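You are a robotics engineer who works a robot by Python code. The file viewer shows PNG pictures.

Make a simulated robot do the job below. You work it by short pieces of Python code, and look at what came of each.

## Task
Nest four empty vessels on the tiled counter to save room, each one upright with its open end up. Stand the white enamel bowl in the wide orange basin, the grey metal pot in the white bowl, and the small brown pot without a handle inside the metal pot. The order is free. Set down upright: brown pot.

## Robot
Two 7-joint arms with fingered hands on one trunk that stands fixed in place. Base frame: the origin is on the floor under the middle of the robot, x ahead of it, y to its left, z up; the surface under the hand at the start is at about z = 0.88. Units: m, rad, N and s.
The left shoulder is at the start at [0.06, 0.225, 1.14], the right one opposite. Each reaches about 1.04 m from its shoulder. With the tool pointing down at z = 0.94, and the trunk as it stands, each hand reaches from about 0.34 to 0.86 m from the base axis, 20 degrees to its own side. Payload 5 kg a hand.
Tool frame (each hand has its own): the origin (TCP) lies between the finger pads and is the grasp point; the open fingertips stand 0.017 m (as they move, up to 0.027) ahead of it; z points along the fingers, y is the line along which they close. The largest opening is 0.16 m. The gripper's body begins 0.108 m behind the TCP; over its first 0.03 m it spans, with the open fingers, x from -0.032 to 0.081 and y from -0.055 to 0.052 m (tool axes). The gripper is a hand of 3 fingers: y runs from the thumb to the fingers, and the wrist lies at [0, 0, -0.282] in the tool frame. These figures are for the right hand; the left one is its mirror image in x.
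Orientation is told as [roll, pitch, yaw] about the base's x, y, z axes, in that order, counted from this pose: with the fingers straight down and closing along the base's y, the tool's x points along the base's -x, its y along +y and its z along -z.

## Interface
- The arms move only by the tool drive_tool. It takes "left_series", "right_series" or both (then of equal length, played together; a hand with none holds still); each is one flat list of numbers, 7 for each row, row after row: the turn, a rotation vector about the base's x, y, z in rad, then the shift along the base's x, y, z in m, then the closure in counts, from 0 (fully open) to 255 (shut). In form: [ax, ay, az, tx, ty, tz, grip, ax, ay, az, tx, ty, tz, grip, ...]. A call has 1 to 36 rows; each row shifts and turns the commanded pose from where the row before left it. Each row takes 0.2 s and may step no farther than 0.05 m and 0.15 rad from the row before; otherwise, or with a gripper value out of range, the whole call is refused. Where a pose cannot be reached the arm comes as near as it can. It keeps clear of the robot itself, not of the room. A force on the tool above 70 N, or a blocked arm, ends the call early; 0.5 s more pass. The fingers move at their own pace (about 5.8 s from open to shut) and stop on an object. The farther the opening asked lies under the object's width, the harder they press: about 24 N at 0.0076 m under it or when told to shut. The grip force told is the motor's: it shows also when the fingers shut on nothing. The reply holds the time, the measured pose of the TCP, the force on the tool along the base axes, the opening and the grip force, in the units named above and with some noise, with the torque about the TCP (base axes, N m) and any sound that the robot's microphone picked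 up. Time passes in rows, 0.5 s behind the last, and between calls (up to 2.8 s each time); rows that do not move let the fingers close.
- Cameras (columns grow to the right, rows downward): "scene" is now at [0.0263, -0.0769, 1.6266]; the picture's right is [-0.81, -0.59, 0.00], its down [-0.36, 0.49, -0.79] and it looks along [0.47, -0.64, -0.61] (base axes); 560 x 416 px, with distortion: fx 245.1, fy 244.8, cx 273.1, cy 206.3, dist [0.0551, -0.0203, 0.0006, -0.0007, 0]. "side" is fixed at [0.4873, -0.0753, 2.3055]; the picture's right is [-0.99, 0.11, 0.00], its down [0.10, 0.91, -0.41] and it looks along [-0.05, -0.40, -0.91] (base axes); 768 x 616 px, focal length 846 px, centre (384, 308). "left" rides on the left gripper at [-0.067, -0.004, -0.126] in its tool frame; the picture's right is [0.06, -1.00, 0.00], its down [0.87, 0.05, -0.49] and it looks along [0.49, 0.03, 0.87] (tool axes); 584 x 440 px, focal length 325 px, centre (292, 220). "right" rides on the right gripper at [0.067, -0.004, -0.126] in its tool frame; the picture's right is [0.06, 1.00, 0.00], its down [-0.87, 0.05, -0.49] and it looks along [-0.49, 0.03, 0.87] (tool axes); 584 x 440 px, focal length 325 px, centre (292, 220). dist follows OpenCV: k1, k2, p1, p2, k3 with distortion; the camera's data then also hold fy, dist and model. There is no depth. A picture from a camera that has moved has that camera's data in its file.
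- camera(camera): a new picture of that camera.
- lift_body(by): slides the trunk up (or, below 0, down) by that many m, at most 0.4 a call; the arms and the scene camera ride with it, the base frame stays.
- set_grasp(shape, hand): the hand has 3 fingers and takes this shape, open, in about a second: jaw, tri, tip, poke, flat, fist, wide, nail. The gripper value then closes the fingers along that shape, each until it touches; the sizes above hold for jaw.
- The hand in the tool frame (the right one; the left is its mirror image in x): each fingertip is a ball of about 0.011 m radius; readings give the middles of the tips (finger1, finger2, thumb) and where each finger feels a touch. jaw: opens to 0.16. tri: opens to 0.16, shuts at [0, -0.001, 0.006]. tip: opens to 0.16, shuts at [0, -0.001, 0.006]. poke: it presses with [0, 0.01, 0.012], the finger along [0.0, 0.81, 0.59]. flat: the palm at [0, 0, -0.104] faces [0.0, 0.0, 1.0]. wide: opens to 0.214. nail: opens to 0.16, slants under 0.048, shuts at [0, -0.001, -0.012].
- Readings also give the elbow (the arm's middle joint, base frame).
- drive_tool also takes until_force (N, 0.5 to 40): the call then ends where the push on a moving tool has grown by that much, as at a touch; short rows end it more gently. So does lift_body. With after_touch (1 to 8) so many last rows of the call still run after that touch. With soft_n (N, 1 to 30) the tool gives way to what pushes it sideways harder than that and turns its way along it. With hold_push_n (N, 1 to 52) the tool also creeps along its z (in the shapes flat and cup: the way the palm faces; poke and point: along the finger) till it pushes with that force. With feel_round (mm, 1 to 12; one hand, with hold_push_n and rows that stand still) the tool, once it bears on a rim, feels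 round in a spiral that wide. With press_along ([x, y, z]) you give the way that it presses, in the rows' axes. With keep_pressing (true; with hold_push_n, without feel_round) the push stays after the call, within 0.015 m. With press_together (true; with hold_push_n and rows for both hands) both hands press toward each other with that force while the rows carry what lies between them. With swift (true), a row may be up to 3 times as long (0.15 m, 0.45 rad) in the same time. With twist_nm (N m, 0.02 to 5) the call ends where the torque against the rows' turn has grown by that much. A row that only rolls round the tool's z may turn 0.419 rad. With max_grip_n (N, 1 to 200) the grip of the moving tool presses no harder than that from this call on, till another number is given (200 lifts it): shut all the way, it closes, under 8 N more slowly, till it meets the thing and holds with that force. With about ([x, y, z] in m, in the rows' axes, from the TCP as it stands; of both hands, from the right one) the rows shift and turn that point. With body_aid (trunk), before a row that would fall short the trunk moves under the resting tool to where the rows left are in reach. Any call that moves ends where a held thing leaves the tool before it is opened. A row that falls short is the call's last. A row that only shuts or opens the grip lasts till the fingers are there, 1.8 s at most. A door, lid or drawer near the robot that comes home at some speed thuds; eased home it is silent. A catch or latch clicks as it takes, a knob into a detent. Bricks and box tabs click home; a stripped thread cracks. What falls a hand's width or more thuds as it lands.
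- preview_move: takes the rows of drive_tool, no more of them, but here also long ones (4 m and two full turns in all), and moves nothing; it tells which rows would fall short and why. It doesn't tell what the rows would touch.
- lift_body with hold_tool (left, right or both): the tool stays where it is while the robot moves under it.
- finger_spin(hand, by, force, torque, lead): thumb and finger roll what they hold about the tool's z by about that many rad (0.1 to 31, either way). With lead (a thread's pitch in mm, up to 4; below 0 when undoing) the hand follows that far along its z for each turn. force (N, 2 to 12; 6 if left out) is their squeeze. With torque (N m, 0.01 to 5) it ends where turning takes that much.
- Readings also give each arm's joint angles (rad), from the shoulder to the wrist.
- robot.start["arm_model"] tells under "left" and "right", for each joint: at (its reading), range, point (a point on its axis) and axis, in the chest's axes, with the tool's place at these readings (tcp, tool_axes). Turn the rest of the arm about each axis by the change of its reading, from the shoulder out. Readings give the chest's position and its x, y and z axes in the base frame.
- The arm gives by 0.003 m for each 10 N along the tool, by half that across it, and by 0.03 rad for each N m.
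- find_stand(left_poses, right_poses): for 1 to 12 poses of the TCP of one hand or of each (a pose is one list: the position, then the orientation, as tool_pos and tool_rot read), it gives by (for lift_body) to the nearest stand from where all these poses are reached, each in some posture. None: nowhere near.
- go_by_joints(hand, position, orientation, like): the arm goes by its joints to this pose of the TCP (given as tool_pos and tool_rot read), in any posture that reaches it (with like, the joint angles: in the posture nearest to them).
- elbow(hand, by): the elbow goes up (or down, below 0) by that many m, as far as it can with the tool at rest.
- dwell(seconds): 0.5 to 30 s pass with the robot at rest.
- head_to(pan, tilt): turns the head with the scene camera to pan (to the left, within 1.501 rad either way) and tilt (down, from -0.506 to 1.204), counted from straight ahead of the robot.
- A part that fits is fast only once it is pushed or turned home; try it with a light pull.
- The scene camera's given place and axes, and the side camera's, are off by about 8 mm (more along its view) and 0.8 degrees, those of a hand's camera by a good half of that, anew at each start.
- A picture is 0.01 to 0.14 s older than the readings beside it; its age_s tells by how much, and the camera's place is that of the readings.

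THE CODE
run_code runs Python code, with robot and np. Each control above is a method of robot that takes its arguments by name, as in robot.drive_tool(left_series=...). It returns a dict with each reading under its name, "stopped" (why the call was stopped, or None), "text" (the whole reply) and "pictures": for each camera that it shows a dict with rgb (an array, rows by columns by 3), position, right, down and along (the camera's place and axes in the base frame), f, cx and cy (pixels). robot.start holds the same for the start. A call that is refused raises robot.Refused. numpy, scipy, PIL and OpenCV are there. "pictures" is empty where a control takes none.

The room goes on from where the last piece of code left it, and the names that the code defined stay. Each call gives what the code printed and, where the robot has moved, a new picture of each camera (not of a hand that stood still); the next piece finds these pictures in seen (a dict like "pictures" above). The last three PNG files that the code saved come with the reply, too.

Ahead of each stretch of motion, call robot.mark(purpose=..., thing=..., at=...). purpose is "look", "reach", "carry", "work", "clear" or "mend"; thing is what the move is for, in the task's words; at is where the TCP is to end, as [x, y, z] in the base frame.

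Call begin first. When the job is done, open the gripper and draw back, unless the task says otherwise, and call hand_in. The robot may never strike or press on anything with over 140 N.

Request:
begin()

```text
The code runs in /workdir/runs/start0.
t: 0.0
left_tool_pos: [0.5291, -0.047, 1.1737]
left_tool_rot: [0.0, 0.0, 0.002]
left_ft_force: [1.4, -0.2, 0.1]
left_wrist_torque: [-0.01, -0.02, -0.02]
left_opening: 0.1599
left_grasp_force: 0.1
left_shape: jaw
left_fingertips: [[-0.0147, 0.0905, 0.0061], [0.0151, 0.0905, 0.0063], [-0.0002, -0.0923, 0.0041]]
left_joint angles: [-0.714, 0.592, -0.086, 1.403, -0.726, 1.635, 1.791]
left_elbow: [0.2548, 0.1771, 1.4884]
right_tool_pos: [0.4893, -0.5824, 1.1461]
right_tool_rot: [0.0, 0.0, -0.001]
right_ft_force: [-0.3, -0.2, 0.3]
right_wrist_torque: [-0.05, 0.03, -0.01]
right_opening: 0.16
right_grasp_force: 0.0
right_shape: jaw
right_fingertips: [[0.0149, 0.0903, 0.007], [-0.0146, 0.0902, 0.0068], [-0.0001, -0.0924, 0.0052]]
right_joint angles: [0.639, 0.246, 0.169, 1.403, -0.836, 1.604, -2.47]
right_elbow: [0.1744, -0.4255, 1.4709]
trunk travel left (down, up): [-0.528, 0.062]
chest position: [-0.0004, 0.0007, 1.1401]
chest axes: [[1.0, 0.0, -0.0001], [0.0, 1.0, 0.0001], [0.0001, -0.0001, 1.0]]
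head pan, tilt: [-0.937, 0.653]
at 0 s; pictures: scene, right, left, side
```

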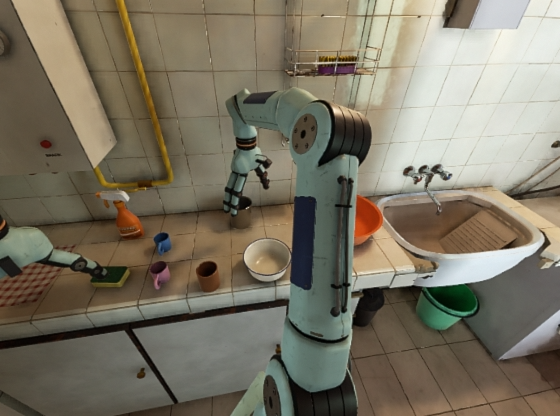

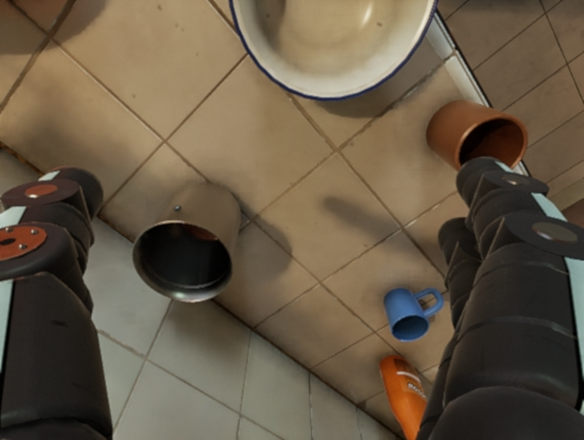

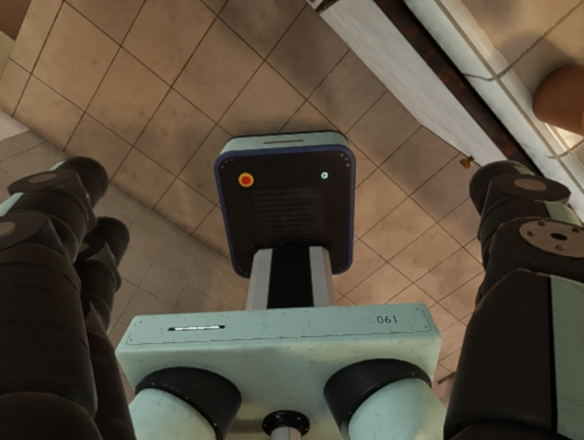

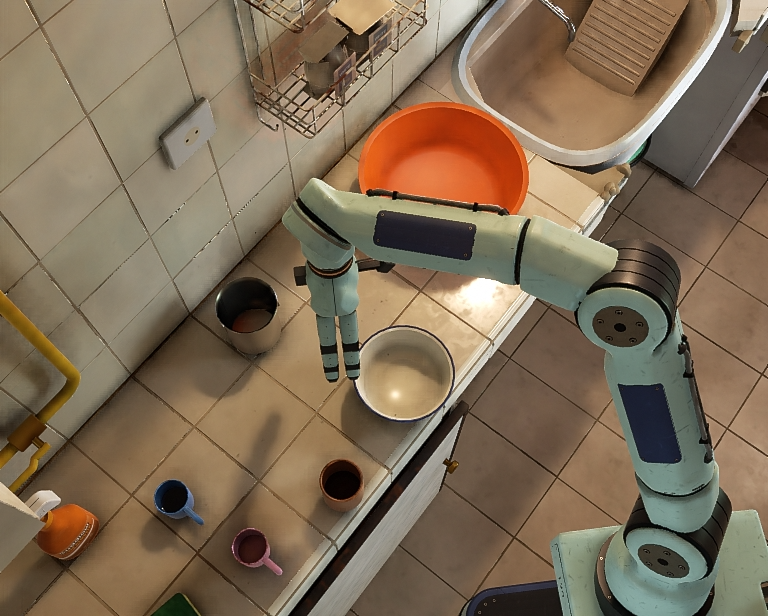

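```python
import cv2, json
from PIL import Image
S=robot.start
print(S.keys())
for k,p in S['pictures'].items():
    print(k,{a:(b if a!='rgb' else b.shape) for a,b in p.items()})
print(json.dumps(S['arm_model'],default=str)[:3000])
P0=S['pictures']
def crop(p,box,s,name):
    im=Image.fromarray(p['rgb'] if isinstance(p,dict) else p).crop(box)
    im=im.resize((int(im.width*s),int(im.height*s)),Image.BICUBIC); im.save(name)
crop(P0['side'],(190,250,490,540),3.5,'a.png')
crop(P0['side'],(320,70,620,320),3.5,'b.png')
crop(P0['right'],(100,0,584,340),2.4,'c.png')
```

```text
dict_keys(['stopped', 'text', 't', 'left_tool_pos', 'left_tool_rot', 'left_ft_force', 'left_wrist_torque', 'left_opening', 'left_grasp_force', 'left_shape', 'left_fingertips', 'left_joint angles', 'left_elbow', 'right_tool_pos', 'right_tool_rot', 'right_ft_force', 'right_wrist_torque', 'right_opening', 'right_grasp_force', 'right_shape', 'right_fingertips', 'right_joint angles', 'right_elbow', 'trunk travel left (down, up)', 'chest position', 'chest axes', 'head pan, tilt', 'pictures', 'arm_model'])
scene {'position': array([ 0.0263, -0.0769,  1.6266]), 'right': array([-0.8064, -0.5913,  0.    ]), 'down': array([-0.359 ,  0.4897, -0.7946]), 'along': array([ 0.4699, -0.6407, -0.6072]), 'f': 245.1, 'cx': 273.1, 'cy': 206.3, 'fy': 244.8, 'dist': array([ 0.0551, -0.0203,  0.0006, -0.0007,  0.    ]), 'model': 'radial', 'age_s': 0.022, 'rgb': (416, 560, 3)}
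right {'position': array([ 0.4223, -0.5861,  1.273 ]), 'right': array([-0.0614,  0.9981,  0.0022]), 'down': array([0.8696, 0.0524, 0.491 ]), 'along': array([ 0.49  ,  0.032 , -0.8711]), 'f': 325.1, 'cx': 292.0, 'cy': 220.0, 'age_s': 0.019, 'rgb': (440, 584, 3)}
left {'position': array([ 0.5967, -0.0532,  1.3001]), 'right': array([-6.130e-02, -9.982e-01, -1.000e-04]), 'down': array([-0.8697,  0.0533,  0.4906]), 'along': array([-0.4896,  0.0302, -0.8714]), 'f': 325.1, 'cx': 292.0, 'cy': 220.0, 'age_s': 0.034, 'rgb': (440, 584, 3)}
side {'position': array([ 0.4873, -0.0753,  2.3055]), 'right': array([-0.9937,  0.1118,  0.    ]), 'down': array([ 0.1022,  0.9078, -0.4067]), 'along': array([-0.0455, -0.4042, -0.9136]), 'f': 846.2, 'cx': 384.0, 'cy': 308.0, 'age_s': 0.043, 'rgb': (616, 768, 3)}
{"left": {"at": [-0.71367, 0.59132, -0.08604, 1.40272, -0.72641, 1.63502, 1.79123], "range": [[-2.25147, 2.25147], [-1.46608, 2.05949], [-2.56563, 2.56563], [0.03491, 2.56563], [-2.86234, 2.86234], [-2.86234, 2.86234], [-3.00197, 3.00197]], "point": [[0.0599, 0.1664, -0.1604], [0.0599, 0.225, 0.0001], [0.1107, 0.218, 0.1091], [0.2557, 0.1769, 0.3496], [0.3514, 0.1066, 0.3639], [0.5298, -0.0469, 0.3154], [0.5298, -0.0469, 0.2454]], "axis": [[-0.0001, 0.343, 0.9393], [0.6546, 0.7101, -0.2593], [-0.4213, 0.0579, -0.9051], [0.5982, 0.7678, -0.2293], [-0.7425, 0.6387, 0.2018], [0.1892, 0.8451, 0.5001], [-0.0002, 0.0002, 1.0]], "slides": [false, false, false, false, false, false, false], "tcp": [0.5298, -0.0469, 0.0337], "tool_axes": [[-1.0, -0.0001, -0.0002], [-0.0001, 1.0, -0.0002], [0.0002, -0.0002, -1.0]]}, "right": {"at": [0.63809, 0.24574, 0.16982, 1.40324, -0.83654, 1.60378, -2.46929], "range": [[-2.25147, 2.25147], [-1.46608, 2.05949], [-2.56563, 2.56563], [0.03491, 2.56563], [-2.86234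, 2.86234], [-2.86234, 2.86234], [-3.00197, 3.00197]], "point": [[0.0599, -0.1661, -0.1603], [0.0599, -0.2247, 0.0001], [0.0834, -0.2811, 0.1039], [0.1722, -0.4255, 0.3316], [0.2745, -0.4865, 0.3417], [0.4882, -0.5823, 0.2877], [0.4882, -0.5822, 0.2177]], "axis": [[0.0001, 0.3428, -0.9394], [0.5956, 0.7546, 0.2754], [0.1953, -0.4686, 0.8616], [0.4553, 0.8214, 0.3435], [0.8891, -0.3988, -0.2248], [0.6782, 0.5393, -0.4993], [0.0009, 0.0006, -1.0]], "slides": [false, false, false, false, false, false, false], "tcp": [0.4884, -0.5821, 0.0059], "tool_axes": [[-1.0, 0.0005, -0.0009], [0.0005, 1.0, 0.0006], [0.0009, 0.0006, -1.0]]}}
at 0 s; pictures: a.png, b.png, c.png
```

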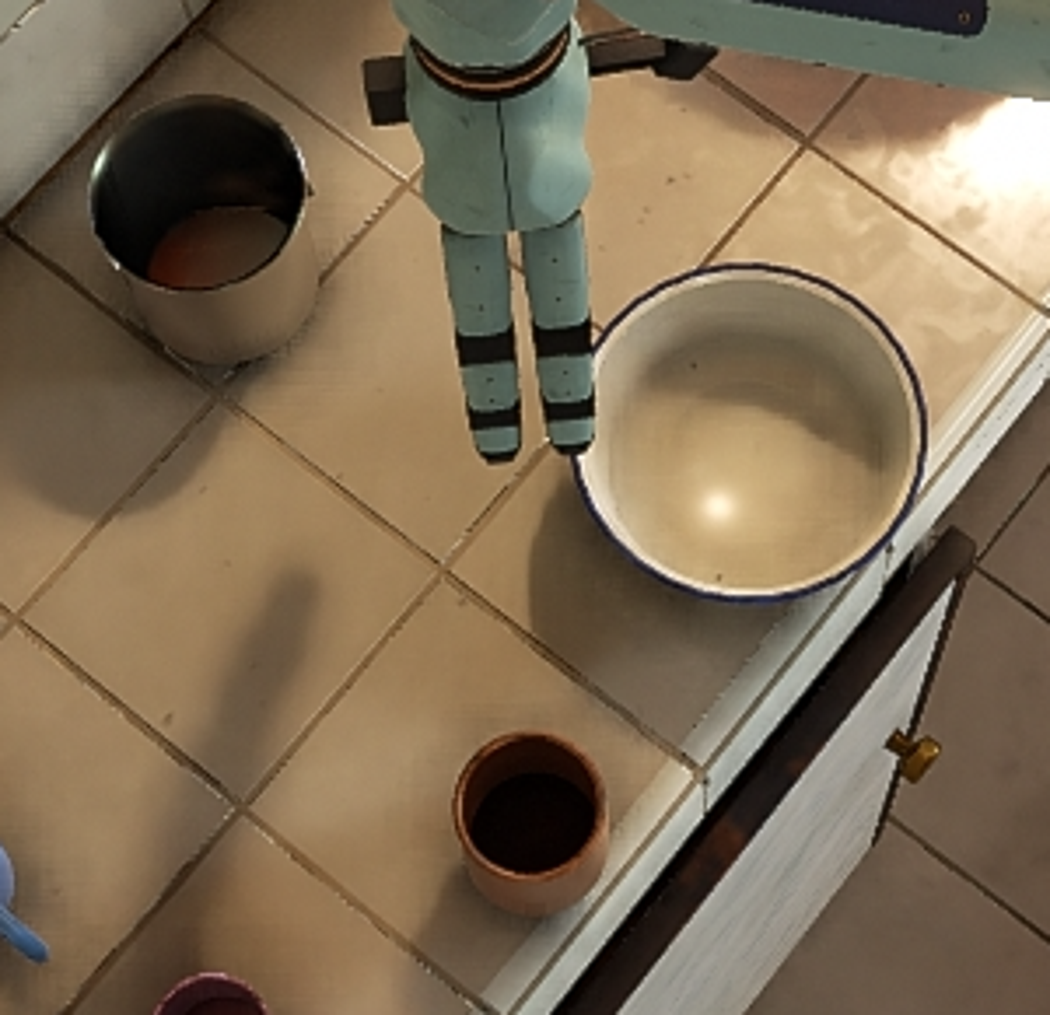

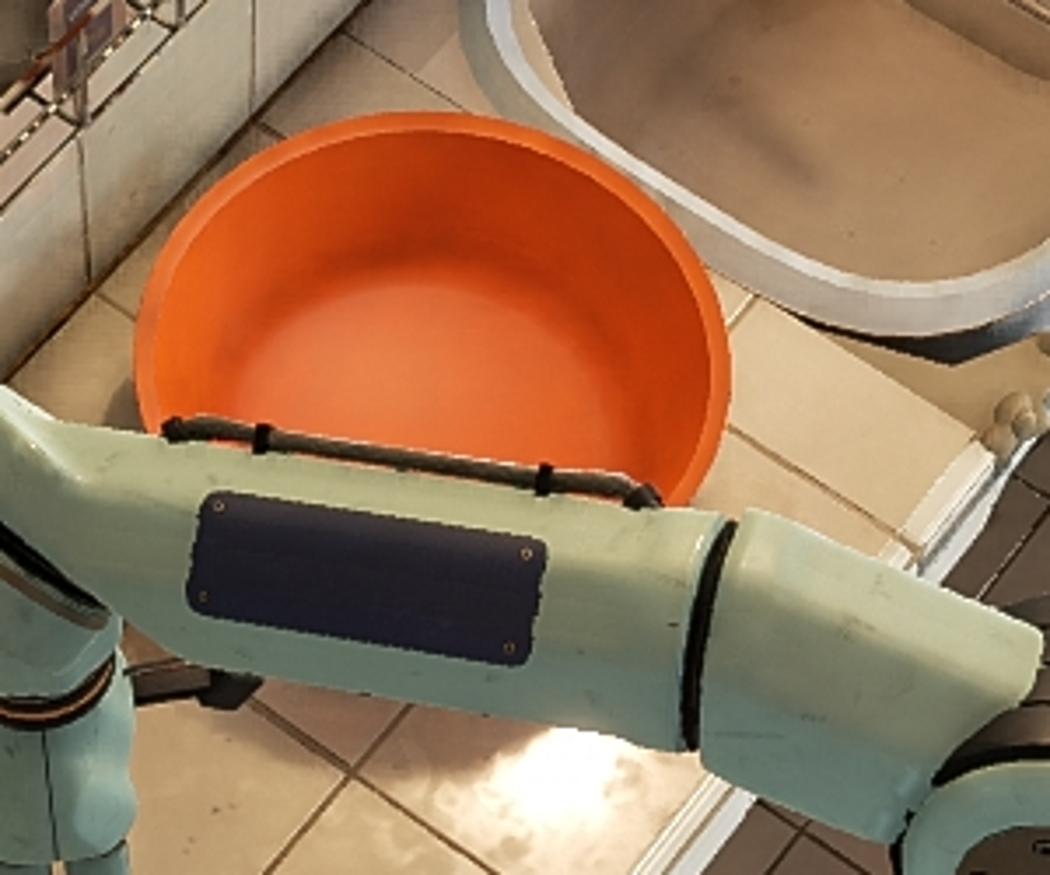

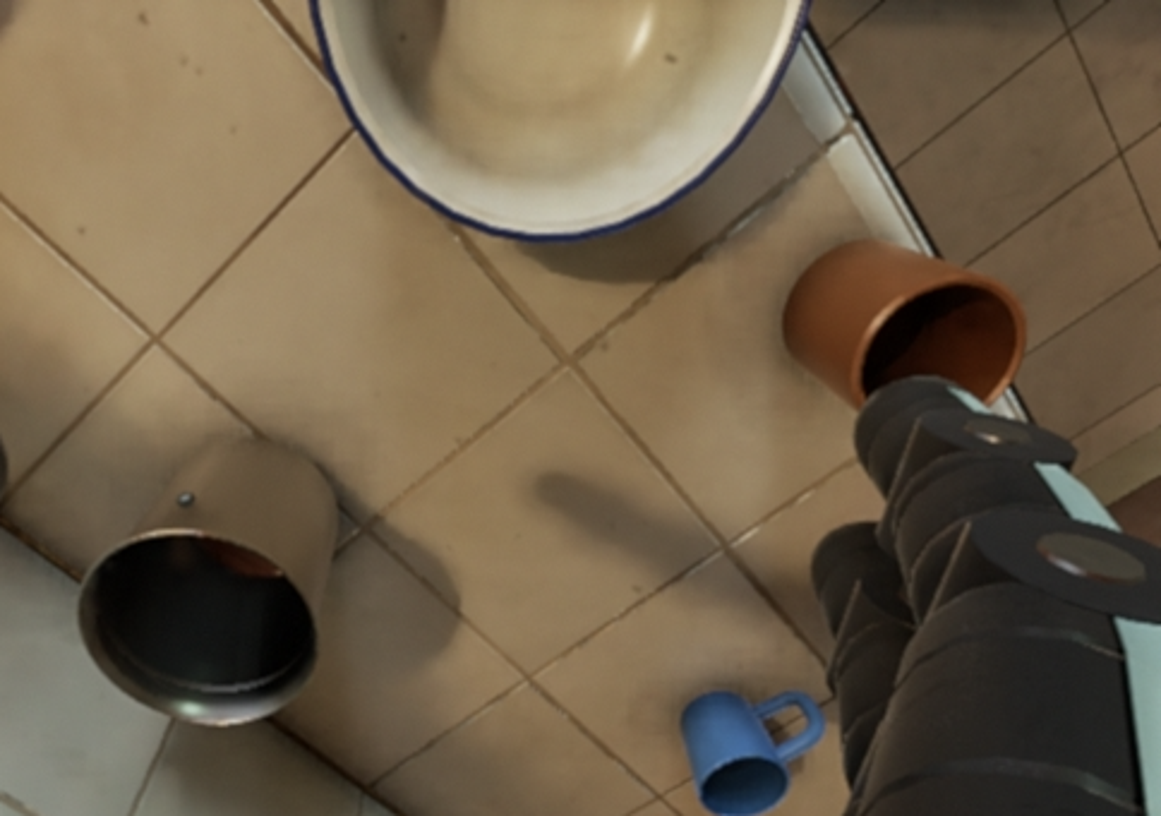

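```python
def proj(p,X):
    X=np.atleast_2d(np.asarray(X,float)); d=X-p['position']
    x=d@p['right']/(d@p['along']); y=d@p['down']/(d@p['along'])
    if 'dist' in p and p.get('dist') is not None:
        k1,k2,p1,p2,k3=p['dist']; r2=x*x+y*y; g=1+k1*r2+k2*r2**2+k3*r2**3
        x,y=x*g+2*p1*x*y+p2*(r2+2*x*x), y*g+p1*(r2+2*y*y)+2*p2*x*y
    return np.stack([p['cx']+p['f']*x,p['cy']+p.get('fy',p['f'])*y],1)
def ray(p,uv):
    uv=np.atleast_2d(np.asarray(uv,float))
    K=np.array([[p['f'],0,p['cx']],[0,p.get('fy',p['f']),p['cy']],[0,0,1]])
    n=cv2.undistortPoints(uv.reshape(-1,1,2),K,np.asarray(p.get('dist',np.zeros(5)),float)).reshape(-1,2)
    d=n[:,:1]*p['right']+n[:,1:]*p['down']+p['along']
    return d/np.linalg.norm(d,axis=1,keepdims=True)
def onz(p,uv,z):
    d=ray(p,uv); t=(z-p['position'][2])/d[:,2]
    return p['position']+d*t[:,None]
def tri(obs):
    A=np.zeros((3,3));b=np.zeros(3)
    for p,uv in obs:
        d=ray(p,uv)[0];M=np.eye(3)-np.outer(d,d);A+=M;b+=M@p['position']
    X=np.linalg.solve(A,b)
    return X,[np.round(proj(p,X)[0]-uv,1) for p,uv in obs]
from PIL import ImageDraw
def gcrop(p,box,s,name,step=10,curves=(),gamma=1.0):
    a=p['rgb']
    if gamma!=1: a=(255*(a/255.)**gamma).astype(np.uint8)
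    im=Image.fromarray(a).crop(box)
    im=im.resize((int(im.width*s),int(im.height*s)),Image.BICUBIC); d=ImageDraw.Draw(im)
    if step:
        for x in range((box[0]//step+1)*step,box[2],step):
            X=(x-box[0]+.5)*s; d.line([X,0,X,8],fill=(0,255,0)); d.text((X+2,8),str(x),fill=(0,255,0))
        for y in range((box[1]//step+1)*step,box[3],step):
            Y=(y-box[1]+.5)*s; d.line([0,Y,8,Y],fill=(0,255,0)); d.text((10,Y-5),str(y),fill=(0,255,0))
    for c in curves:
        uv=proj(p,c)
        for u,v in uv:
            X=(u-box[0]+.5)*s;Y=(v-box[1]+.5)*s; d.ellipse([X-1.2,Y-1.2,X+1.2,Y+1.2],fill=(0,255,255))
    im.save(name)
gcrop(P0['side'],(200,260,300,370),9,'a.png',gamma=.7)
gcrop(P0['right'],(115,165,265,315),7,'b.png',gamma=.7)
gcrop(P0['scene'],(140,170,400,310),4.5,'c.png',step=20)
```

```text
at 0 s; pictures: a.png, b.png, c.png
```

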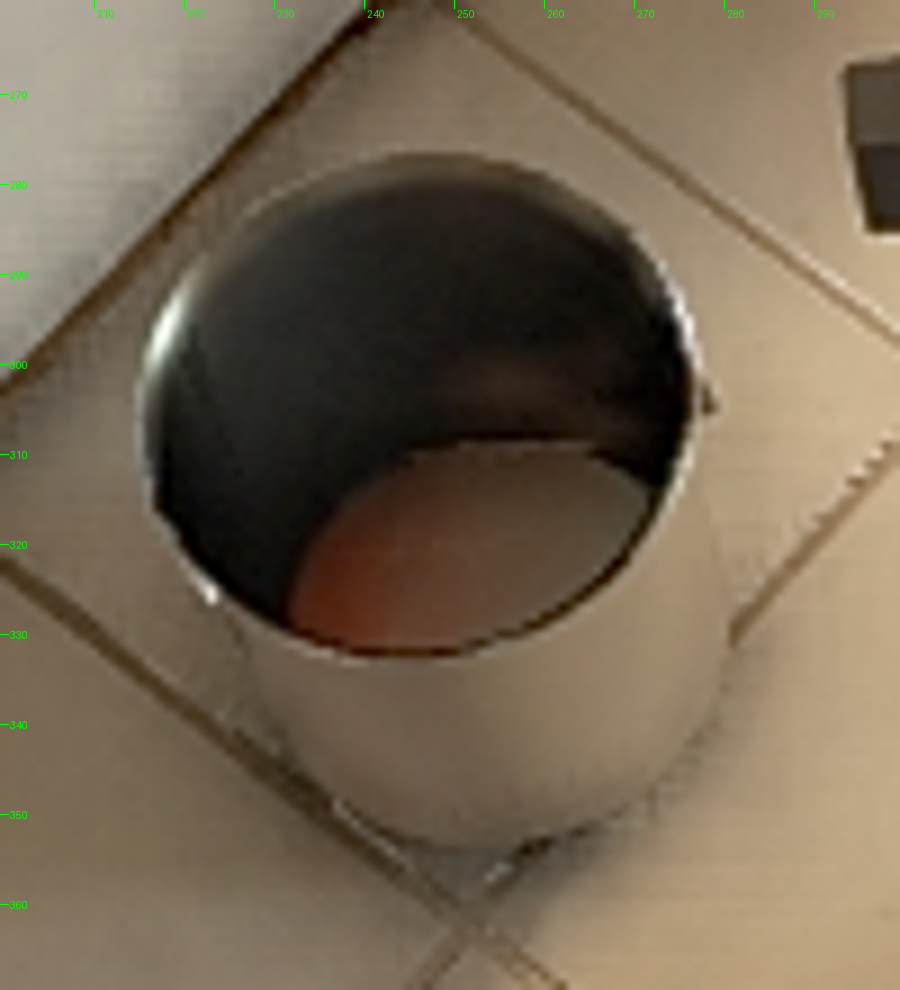

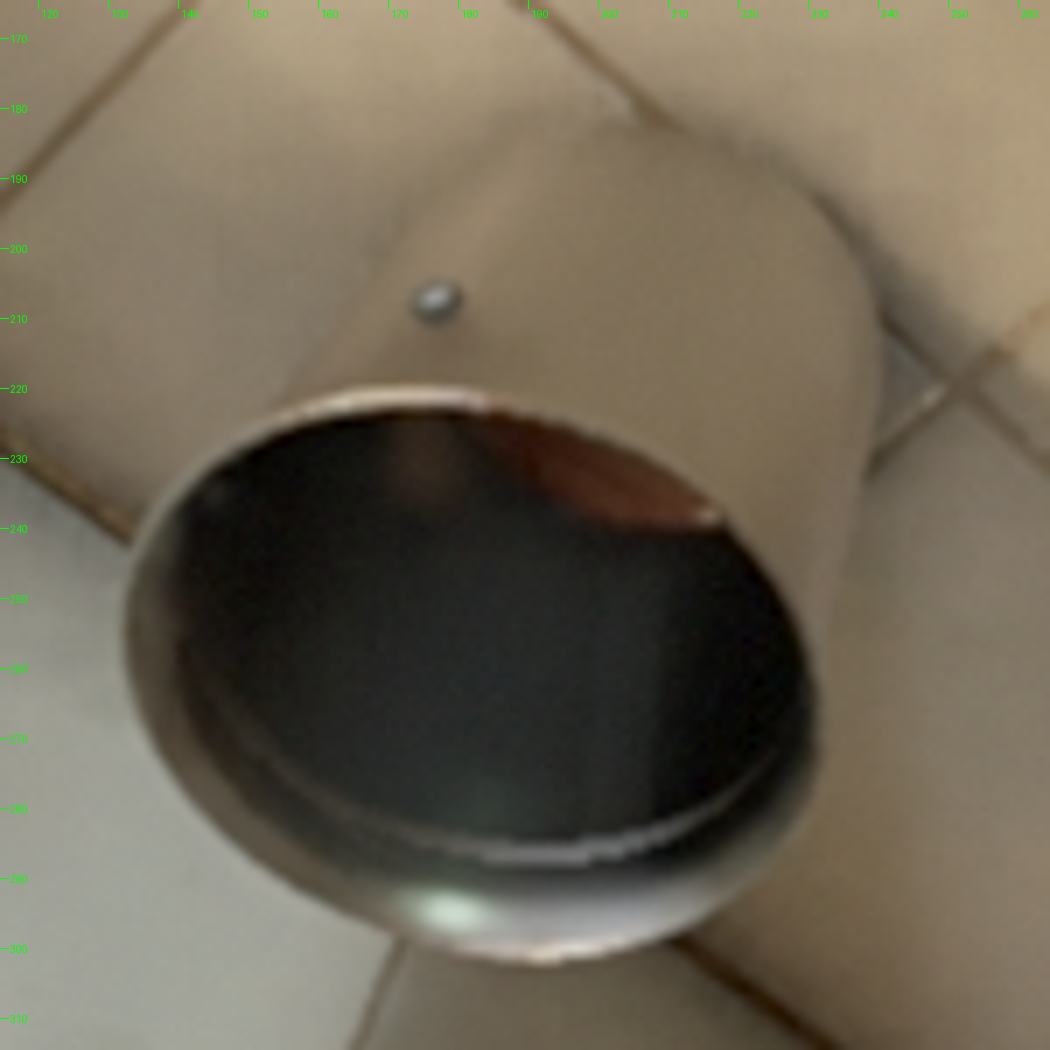

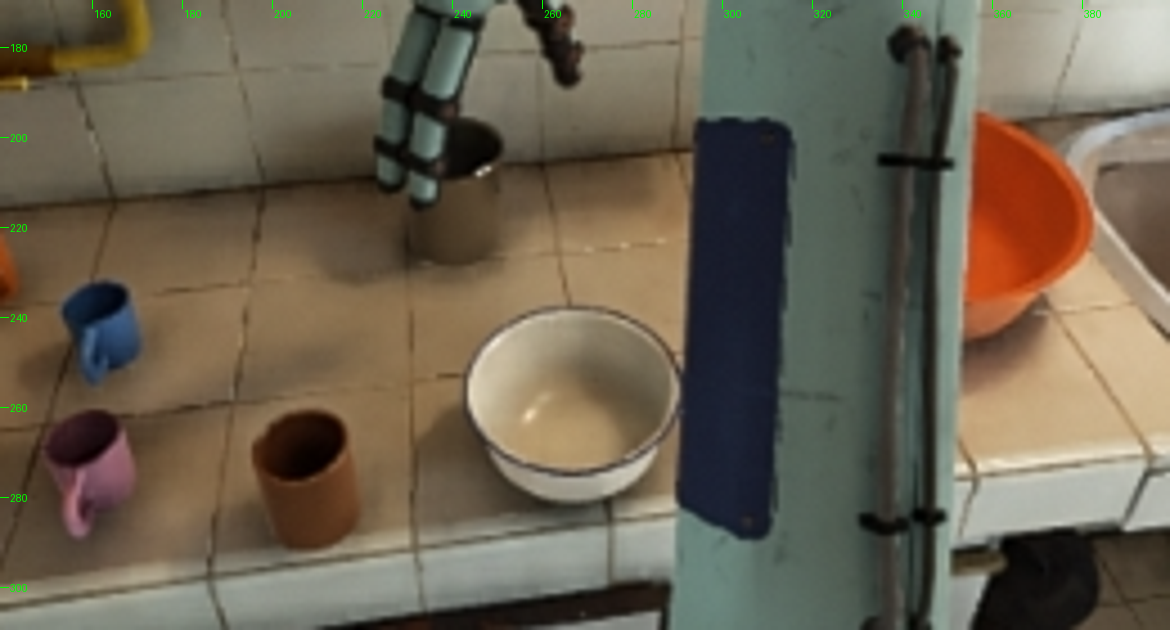

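```python
gcrop(P0['side'],(305,445,380,525),12,'a.png',gamma=.7)
gcrop(P0['right'],(415,85,540,190),8,'b.png',gamma=.7)
gcrop(P0['side'],(340,310,470,435),8,'c.png')
sd=P0['side'];rt=P0['right'];sc=P0['scene']
C={'A':((251.8,362.1),(250.6,219.4)),'B':((315.5,412.4),(335.8,149.5)),'C':((257.5,481.2),(401.2,227.8)),'E':((306.1,301.8),(164.1,141.2)),'F':((193.5,426.6),(319.5,282.4))}
for k,(a,b) in C.items(): print(k,tri([(sd,a),(rt,b)]),onz(sd,a,.88),onz(rt,b,.88))
```

```text
A (array([ 0.66549311, -0.63525773,  0.84993088]), [array([1.2, 1.6]), array([-2. ,  1.4])]) [[ 0.66370845 -0.62697188  0.88      ]] [[ 0.64586436 -0.6289915   0.88      ]]
B (array([ 0.55256111, -0.52353263,  0.86000649]), [array([3.6, 1.5]), array([-2.9,  4.6])]) [[ 0.55762875 -0.52087246  0.88      ]] [[ 0.54018609 -0.5237252   0.88      ]]
C (array([ 0.6620755 , -0.41232339,  0.86230756]), [array([2.9, 1.6]), array([-2.5,  3. ])]) [[ 0.66457645 -0.41150337  0.88      ]] [[ 0.64669859 -0.41741852  0.88      ]]
E (array([ 0.56002272, -0.7568208 ,  0.82639136]), [array([0.5, 1.1]), array([-1.7,  0.6])]) [[ 0.55810355 -0.73456505  0.88      ]] [[ 0.54261234 -0.73417077  0.88      ]]
F (array([ 0.7714435 , -0.52167436,  0.86082513]), [array([1.5, 1.7]), array([-1.9,  1.5])]) [[ 0.77006401 -0.51903911  0.88      ]] [[ 0.75207313 -0.52209717  0.88      ]]
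at 0 s; pictures: a.png, b.png, c.png
```

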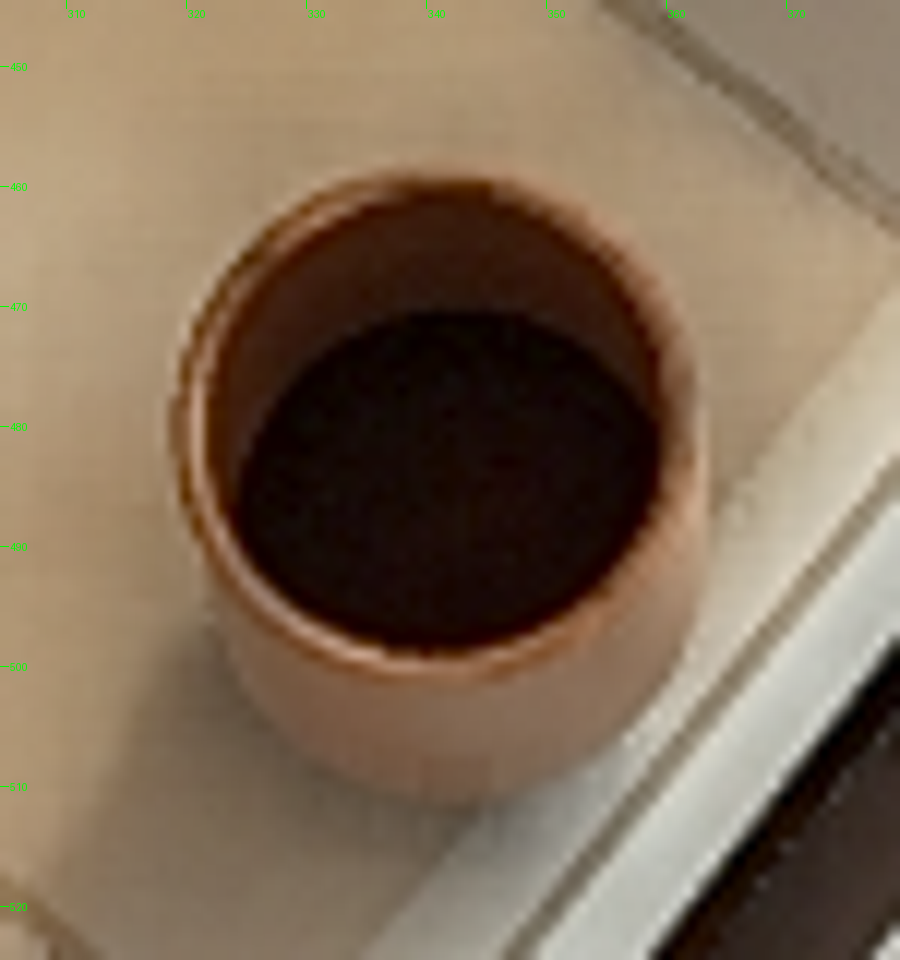

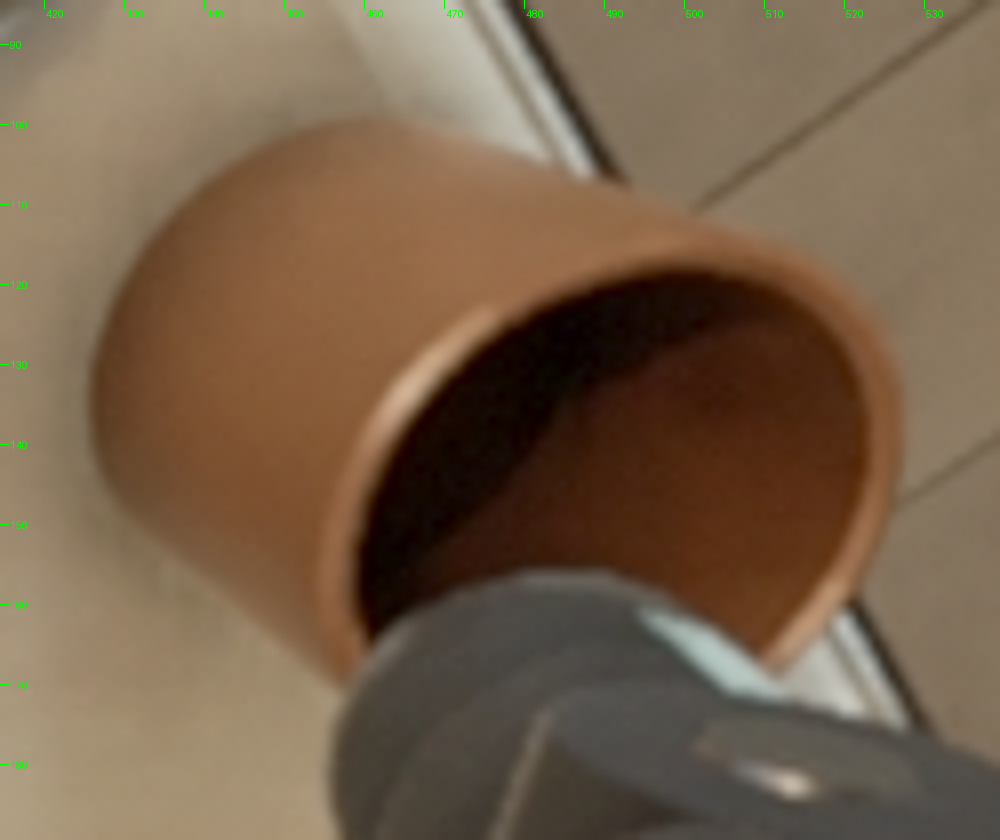

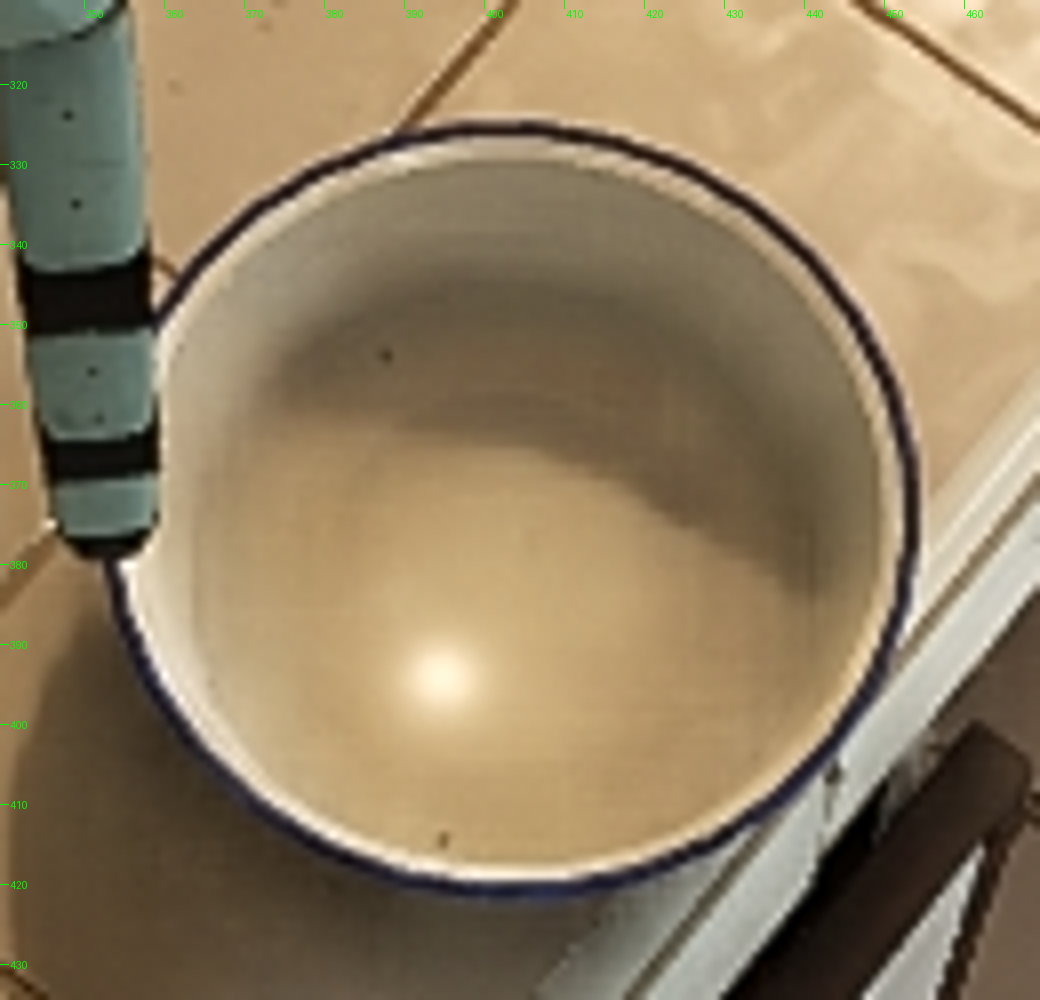

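```python
gcrop(P0['scene'],(180,190,300,310),9,'a.png')
gcrop(P0['scene'],(335,180,425,290),9,'b.png')
gcrop(P0['right'],(215,0,470,125),4.5,'c.png')
```

```text
at 0 s; pictures: a.png, b.png, c.png
```

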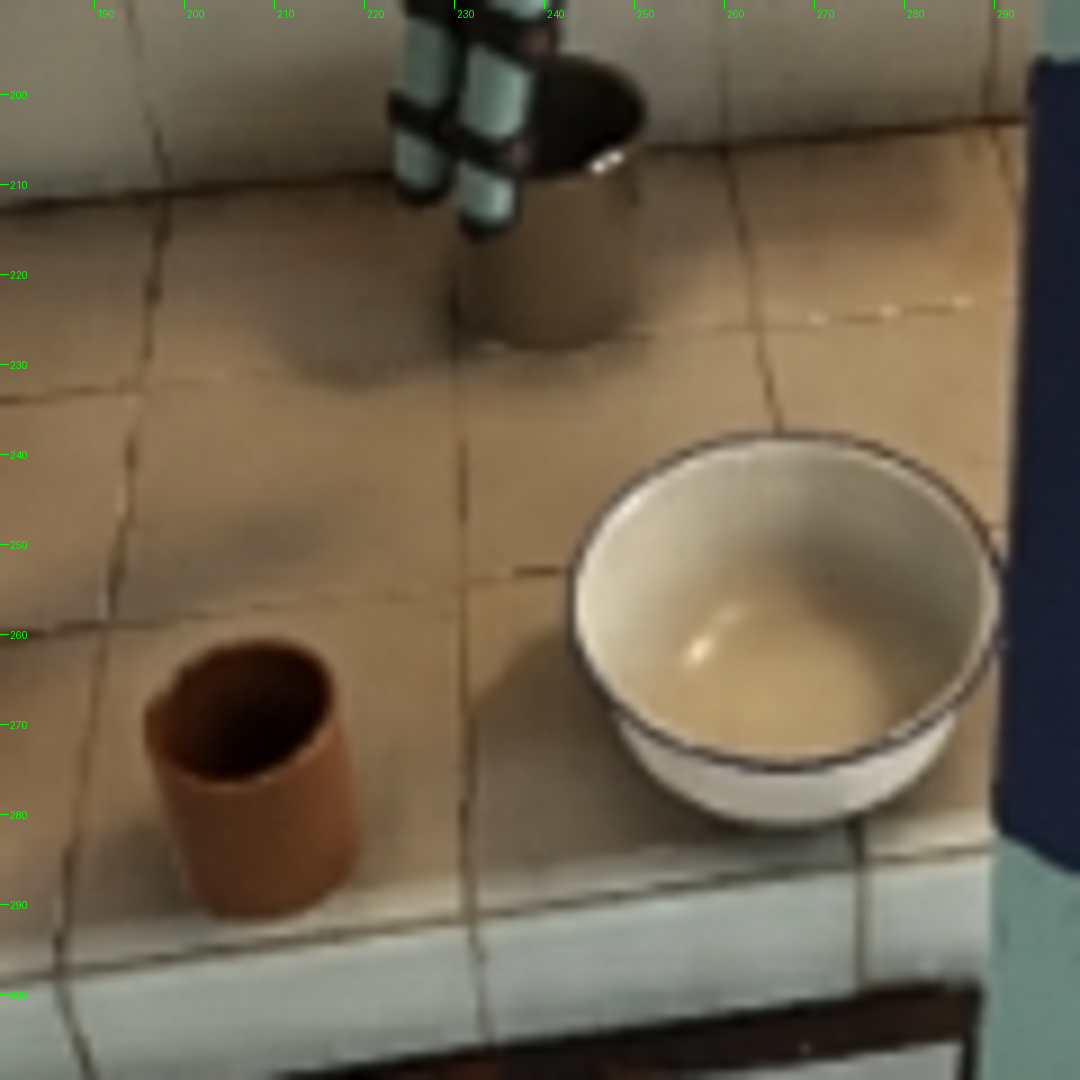

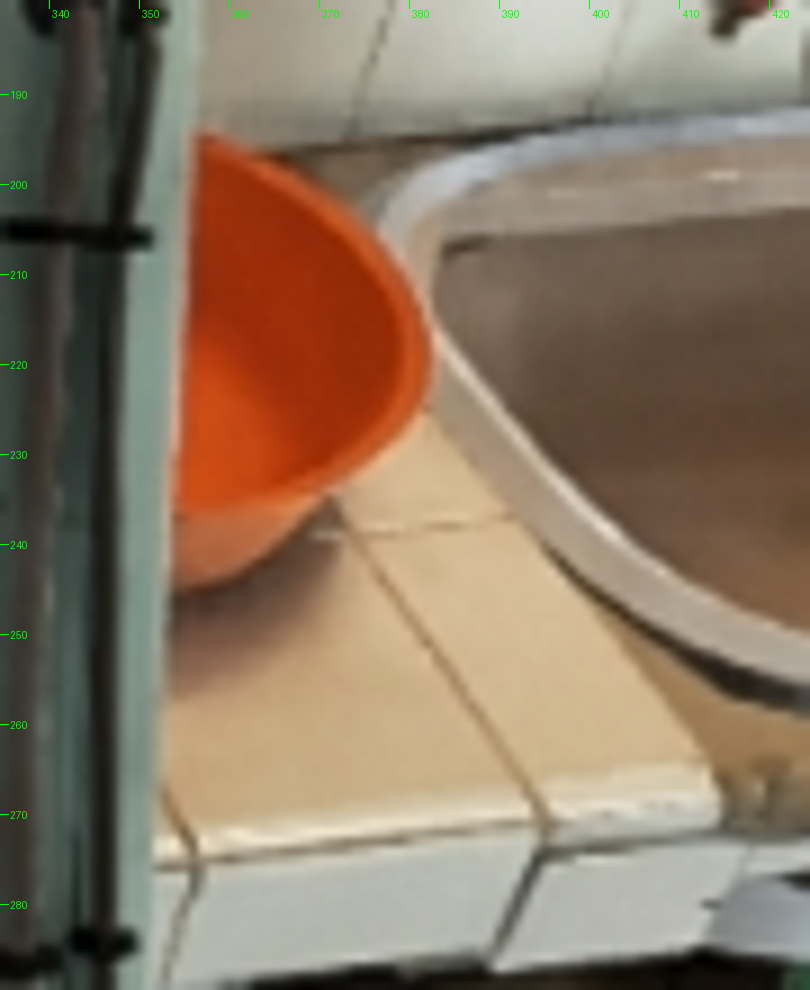

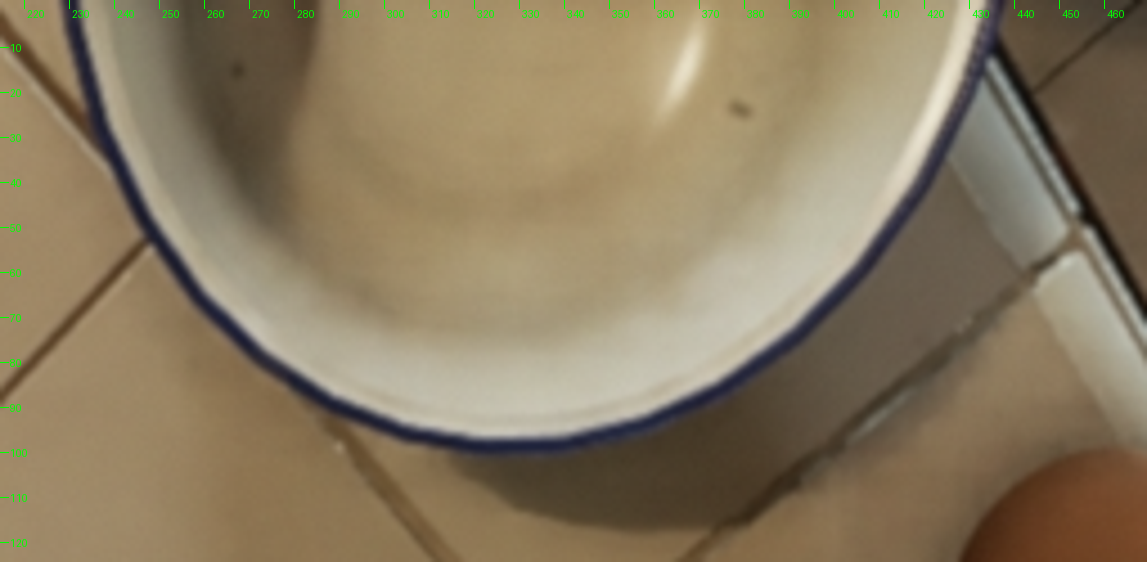

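```python
from scipy.optimize import least_squares
from scipy.spatial.transform import Rotation as Rot
def cp(pts,o,s): return np.array(pts,float)/s+np.array(o)-.5
def adj(p,d):
    q=dict(p); M=np.stack([p['right'],p['down'],p['along']],1)
    M2=M@Rot.from_rotvec(d[3:6]).as_matrix()
    q['position']=p['position']+M@d[:3]; q['right'],q['down'],q['along']=M2.T
    return q
views={'side0':('side',sd),'right0':('right',rt),'scene0':('scene',sc)}
grid=[('side0',(0,1),(251.8,362.1)),('side0',(0,0),(315.5,412.4)),('side0',(-1,0),(257.5,481.2)),('side0',(1,1),(306.1,301.8)),('side0',(-1,1),(193.5,426.6)),('side0',(2,0),(419.8,290.2)),
('right0',(0,1),(250.8,219.6)),('right0',(0,0),(335.8,149.5)),('right0',(-1,0),(401.2,227.8)),('right0',(1,1),(164.1,141.2)),('right0',(-1,1),(319.5,282.4)),
('scene0',(0,0),(230.9,254.3)),('scene0',(-1,0),(191.2,258.8)),('scene0',(0,1),(230.3,228.6)),('scene0',(-1,1),(195.1,232.3)),('scene0',(1,1),(263.8,225.5)),('scene0',(4,0),(373.9,238.7))]
rims=[('bowl','side0',cp([(505,128),(650,156),(780,230),(872,345),(912,500),(885,660),(790,793),(660,868),(520,891),(370,868),(240,790),(140,660),(112,570),(180,290),(290,190),(390,143)],(340,310),8)),
('bowl','right0',cp([(76,20),(100,125),(150,230),(205,302),(270,365),(340,408),(430,438),(520,447),(640,425),(730,382),(800,330),(865,265),(925,180),(975,80),(995,15)],(215,0),4.5)),
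('bowl','scene0',cp([(790,434),(900,460),(975,525),(1002,600),(975,680),(890,745),(780,768),(680,745),(600,680),(571,595),(600,515),(690,450)],(180,190),9)),
('metal','side0',cp([(440,151),(560,177),(650,250),(700,380),(680,500),(600,595),(500,644),(390,661),(280,642),(190,580),(140,430),(165,305),(240,215),(340,165)],(200,260),9)),
('metal','right0',cp([(410,385),(550,402),(680,470),(770,560),(820,700),(795,830),(700,925),(540,965),(400,940),(250,870),(160,770),(122,630),(160,505),(270,415)],(115,165),7)),
('metal','scene0',cp([(565,55),(620,70),(648,110),(625,160),(560,180)],(180,190),9)),
('brown','side0',cp([(440,167),(570,205),(665,300),(697,420),(660,550),(570,645),(430,684),(300,645),(205,550),(168,420),(205,290),(310,192)],(305,445),12)),
('brown','right0',cp([(700,230),(820,265),(885,340),(905,440),(880,560),(800,660),(320,590),(340,470),(400,370),(490,300),(590,253)],(415,85),8)),
('brown','scene0',cp([(265,638),(320,655),(340,695),(305,760),(225,789),(165,770),(143,720),(190,660)],(180,190),9)),
('basin','side0',cp([(420,111),(550,135),(660,205),(718,300),(732,380),(718,460),(695,500),(145,425),(134,350),(160,255),(230,175),(320,126)],(320,70),3.5)),
('basin','scene0',cp([(205,133),(290,165),(370,230),(420,300),(434,360),(410,430),(340,483),(260,508),(185,520)],(335,180),9)),
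('brownbase','right0',cp([(90,400),(110,310),(170,215),(250,150),(340,120)],(415,85),8)),
('brownbase','side0',cp([(460,803),(350,780),(270,725),(570,770),(650,700)],(305,445),12)),
('brownbase','scene0',cp([(260,918),(210,905),(320,900),(355,860)],(180,190),9)),
('metalbase','side0',cp([(480,850),(380,830),(300,760),(600,820),(690,745)],(200,260),9)),
('metalbase','right0',cp([(600,122),(700,137),(800,190),(865,275)],(115,165),7)),
('metalbase','scene0',cp([(550,350),(490,338),(610,337)],(180,190),9)),
]
names=['bowl','metal','brown','basin']
cams=['side','right','scene']
sig={'side':[.006,.006,.012,.012,.012,.012],'scene':[.006,.006,.012,.012,.012,.012],'right':[.003,.003,.006,.007,.007,.007]}
def unpack(x):
    D={c:x[6*i:6*i+6] for i,c in enumerate(cams)}
    g=x[18:23]; Cc={n:x[23+4*i:27+4*i] for i,n in enumerate(names)}
    Cc['brownbase']=np.r_[Cc['brown'][:2],g[2]+.002,x[39]];Cc['metalbase']=np.r_[Cc['metal'][:2],g[2]+.003,x[40]]
    return D,g,Cc
def gpt(g,ij):
    u=np.array([np.cos(g[3]),np.sin(g[3]),0]);v=np.array([-u[1],u[0],0])
    return g[:3]+g[4]*(ij[0]*u+ij[1]*v)
def circres(p,uv,c):
    X=onz(p,uv,c[2]); d=X[:,:2]-c[:2]; n=np.linalg.norm(d,axis=1)
    Y=X.copy(); Y[:,:2]=c[:2]+d/n[:,None]*c[3]
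    T=Y.copy(); T[:,0]-=d[:,1]/n*1e-4;T[:,1]+=d[:,0]/n*1e-4
    a=proj(p,Y); t=proj(p,T)-a; t/=np.linalg.norm(t,axis=1,keepdims=True); e=uv-a
    return e[:,0]*t[:,1]-e[:,1]*t[:,0]
def res(x):
    D,g,Cc=unpack(x); V={k:adj(p,D[c]) for k,(c,p) in views.items()}; r=[]
    for c in cams: r+=list(D[c]/sig[c])
    r.append((g[2]-.88)/.004)
    for v,ij,uv in grid: r+=list((proj(V[v],gpt(g,ij))[0]-uv)/.6)
    for n,v,uv in rims: r+=list(circres(V[v],uv,Cc[n])/(1.5 if 'base' in n else .7))
    return np.array(r)
x0=np.r_[np.zeros(18),.545,-.523,.88,-2.356,.15, .4,-.55,.96,.085, .65,-.68,.99,.05,.51,-.39,.96,.037,.32,-.92,.99,.15,.035,.045]
sol=least_squares(res,x0); D,g,Cc=unpack(sol.x)
np.set_printoptions(precision=4,suppress=True,linewidth=150)
print(sol.cost,len(sol.fun)); print(D);print(g);print(Cc)
cov=np.linalg.inv(sol.jac.T@sol.jac); print(np.sqrt(np.diag(cov))[18:])
```

```text
25.71810302295702 207
{'side': array([ 0.0021, -0.0022,  0.0037,  0.0002,  0.0093, -0.0004]), 'right': array([ 0.0014,  0.0018, -0.0017,  0.0045, -0.0022,  0.0026]), 'scene': array([ 0.0045, -0.0004,  0.0045,  0.    ,  0.0091, -0.0076])}
[ 0.541  -0.5223  0.8779 -2.3534  0.1507]
{'bowl': array([ 0.3851, -0.5525,  0.954 ,  0.0852]), 'metal': array([ 0.6378, -0.688 ,  0.9967,  0.0531]), 'brown': array([ 0.5076, -0.3821,  0.96  ,  0.0349]), 'basin': array([ 0.2636, -0.9293,  0.9736,  0.1588]), 'brownbase': array([ 0.5076, -0.3821,  0.8799,  0.0351]), 'metalbase': array([ 0.6378, -0.688 ,  0.8809,  0.0454])}
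[0.0037 0.0034 0.0035 0.0054 0.0011 0.0035 0.0031 0.0034 0.0007 0.0039 0.0035 0.0033 0.0005 0.0035 0.0033 0.0033 0.0003 0.0044 0.0054 0.0051 0.0013
 0.0008 0.0011]
at 0 s; pictures: none, as the robot has not moved
```

```python
def circ(c,n=60):
    t=np.linspace(0,2*np.pi,n,endpoint=False); return np.stack([c[0]+c[3]*np.cos(t),c[1]+c[3]*np.sin(t),c[2]+0*t],1)
V={k:adj(p,D[c]) for k,(c,p) in views.items()}
cv=[circ(c) for c in Cc.values()]
gcrop(V['side0'],(180,0,600,540),2.2,'a.png',step=20,curves=cv)
gcrop(V['scene0'],(260,0,440,110),6,'b.png',step=10)
gcrop(V['side0'],(220,0,460,160),4.5,'c.png',step=10)
u=np.array([np.cos(g[3]),np.sin(g[3]),0]);v=np.array([-u[1],u[0],0])
def uvz(X): X=np.atleast_2d(X); return np.stack([(X-g[:3])@u,(X-g[:3])@v,X[:,2]],1)
print(u,v)
print('wall',uvz(onz(V['side0'],[(192,314),(242,262),(345,153),(131,374)],g[2])))
for n in names: print(n,uvz(Cc[n][:3]))
```

```text
[-0.7051 -0.7091  0.    ] [ 0.7091 -0.7051  0.    ]
wall [[ 0.003   0.2987  0.8779]
 [ 0.1395  0.299   0.8779]
 [ 0.4503  0.3023  0.8779]
 [-0.1489  0.3031  0.8779]]
bowl [[ 0.1314 -0.0892  0.954 ]]
metal [[0.0492 0.1855 0.9967]]
brown [[-0.0758 -0.1225  0.96  ]]
basin [[0.4842 0.0903 0.9736]]
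at 0 s; pictures: a.png, b.png, c.png
```

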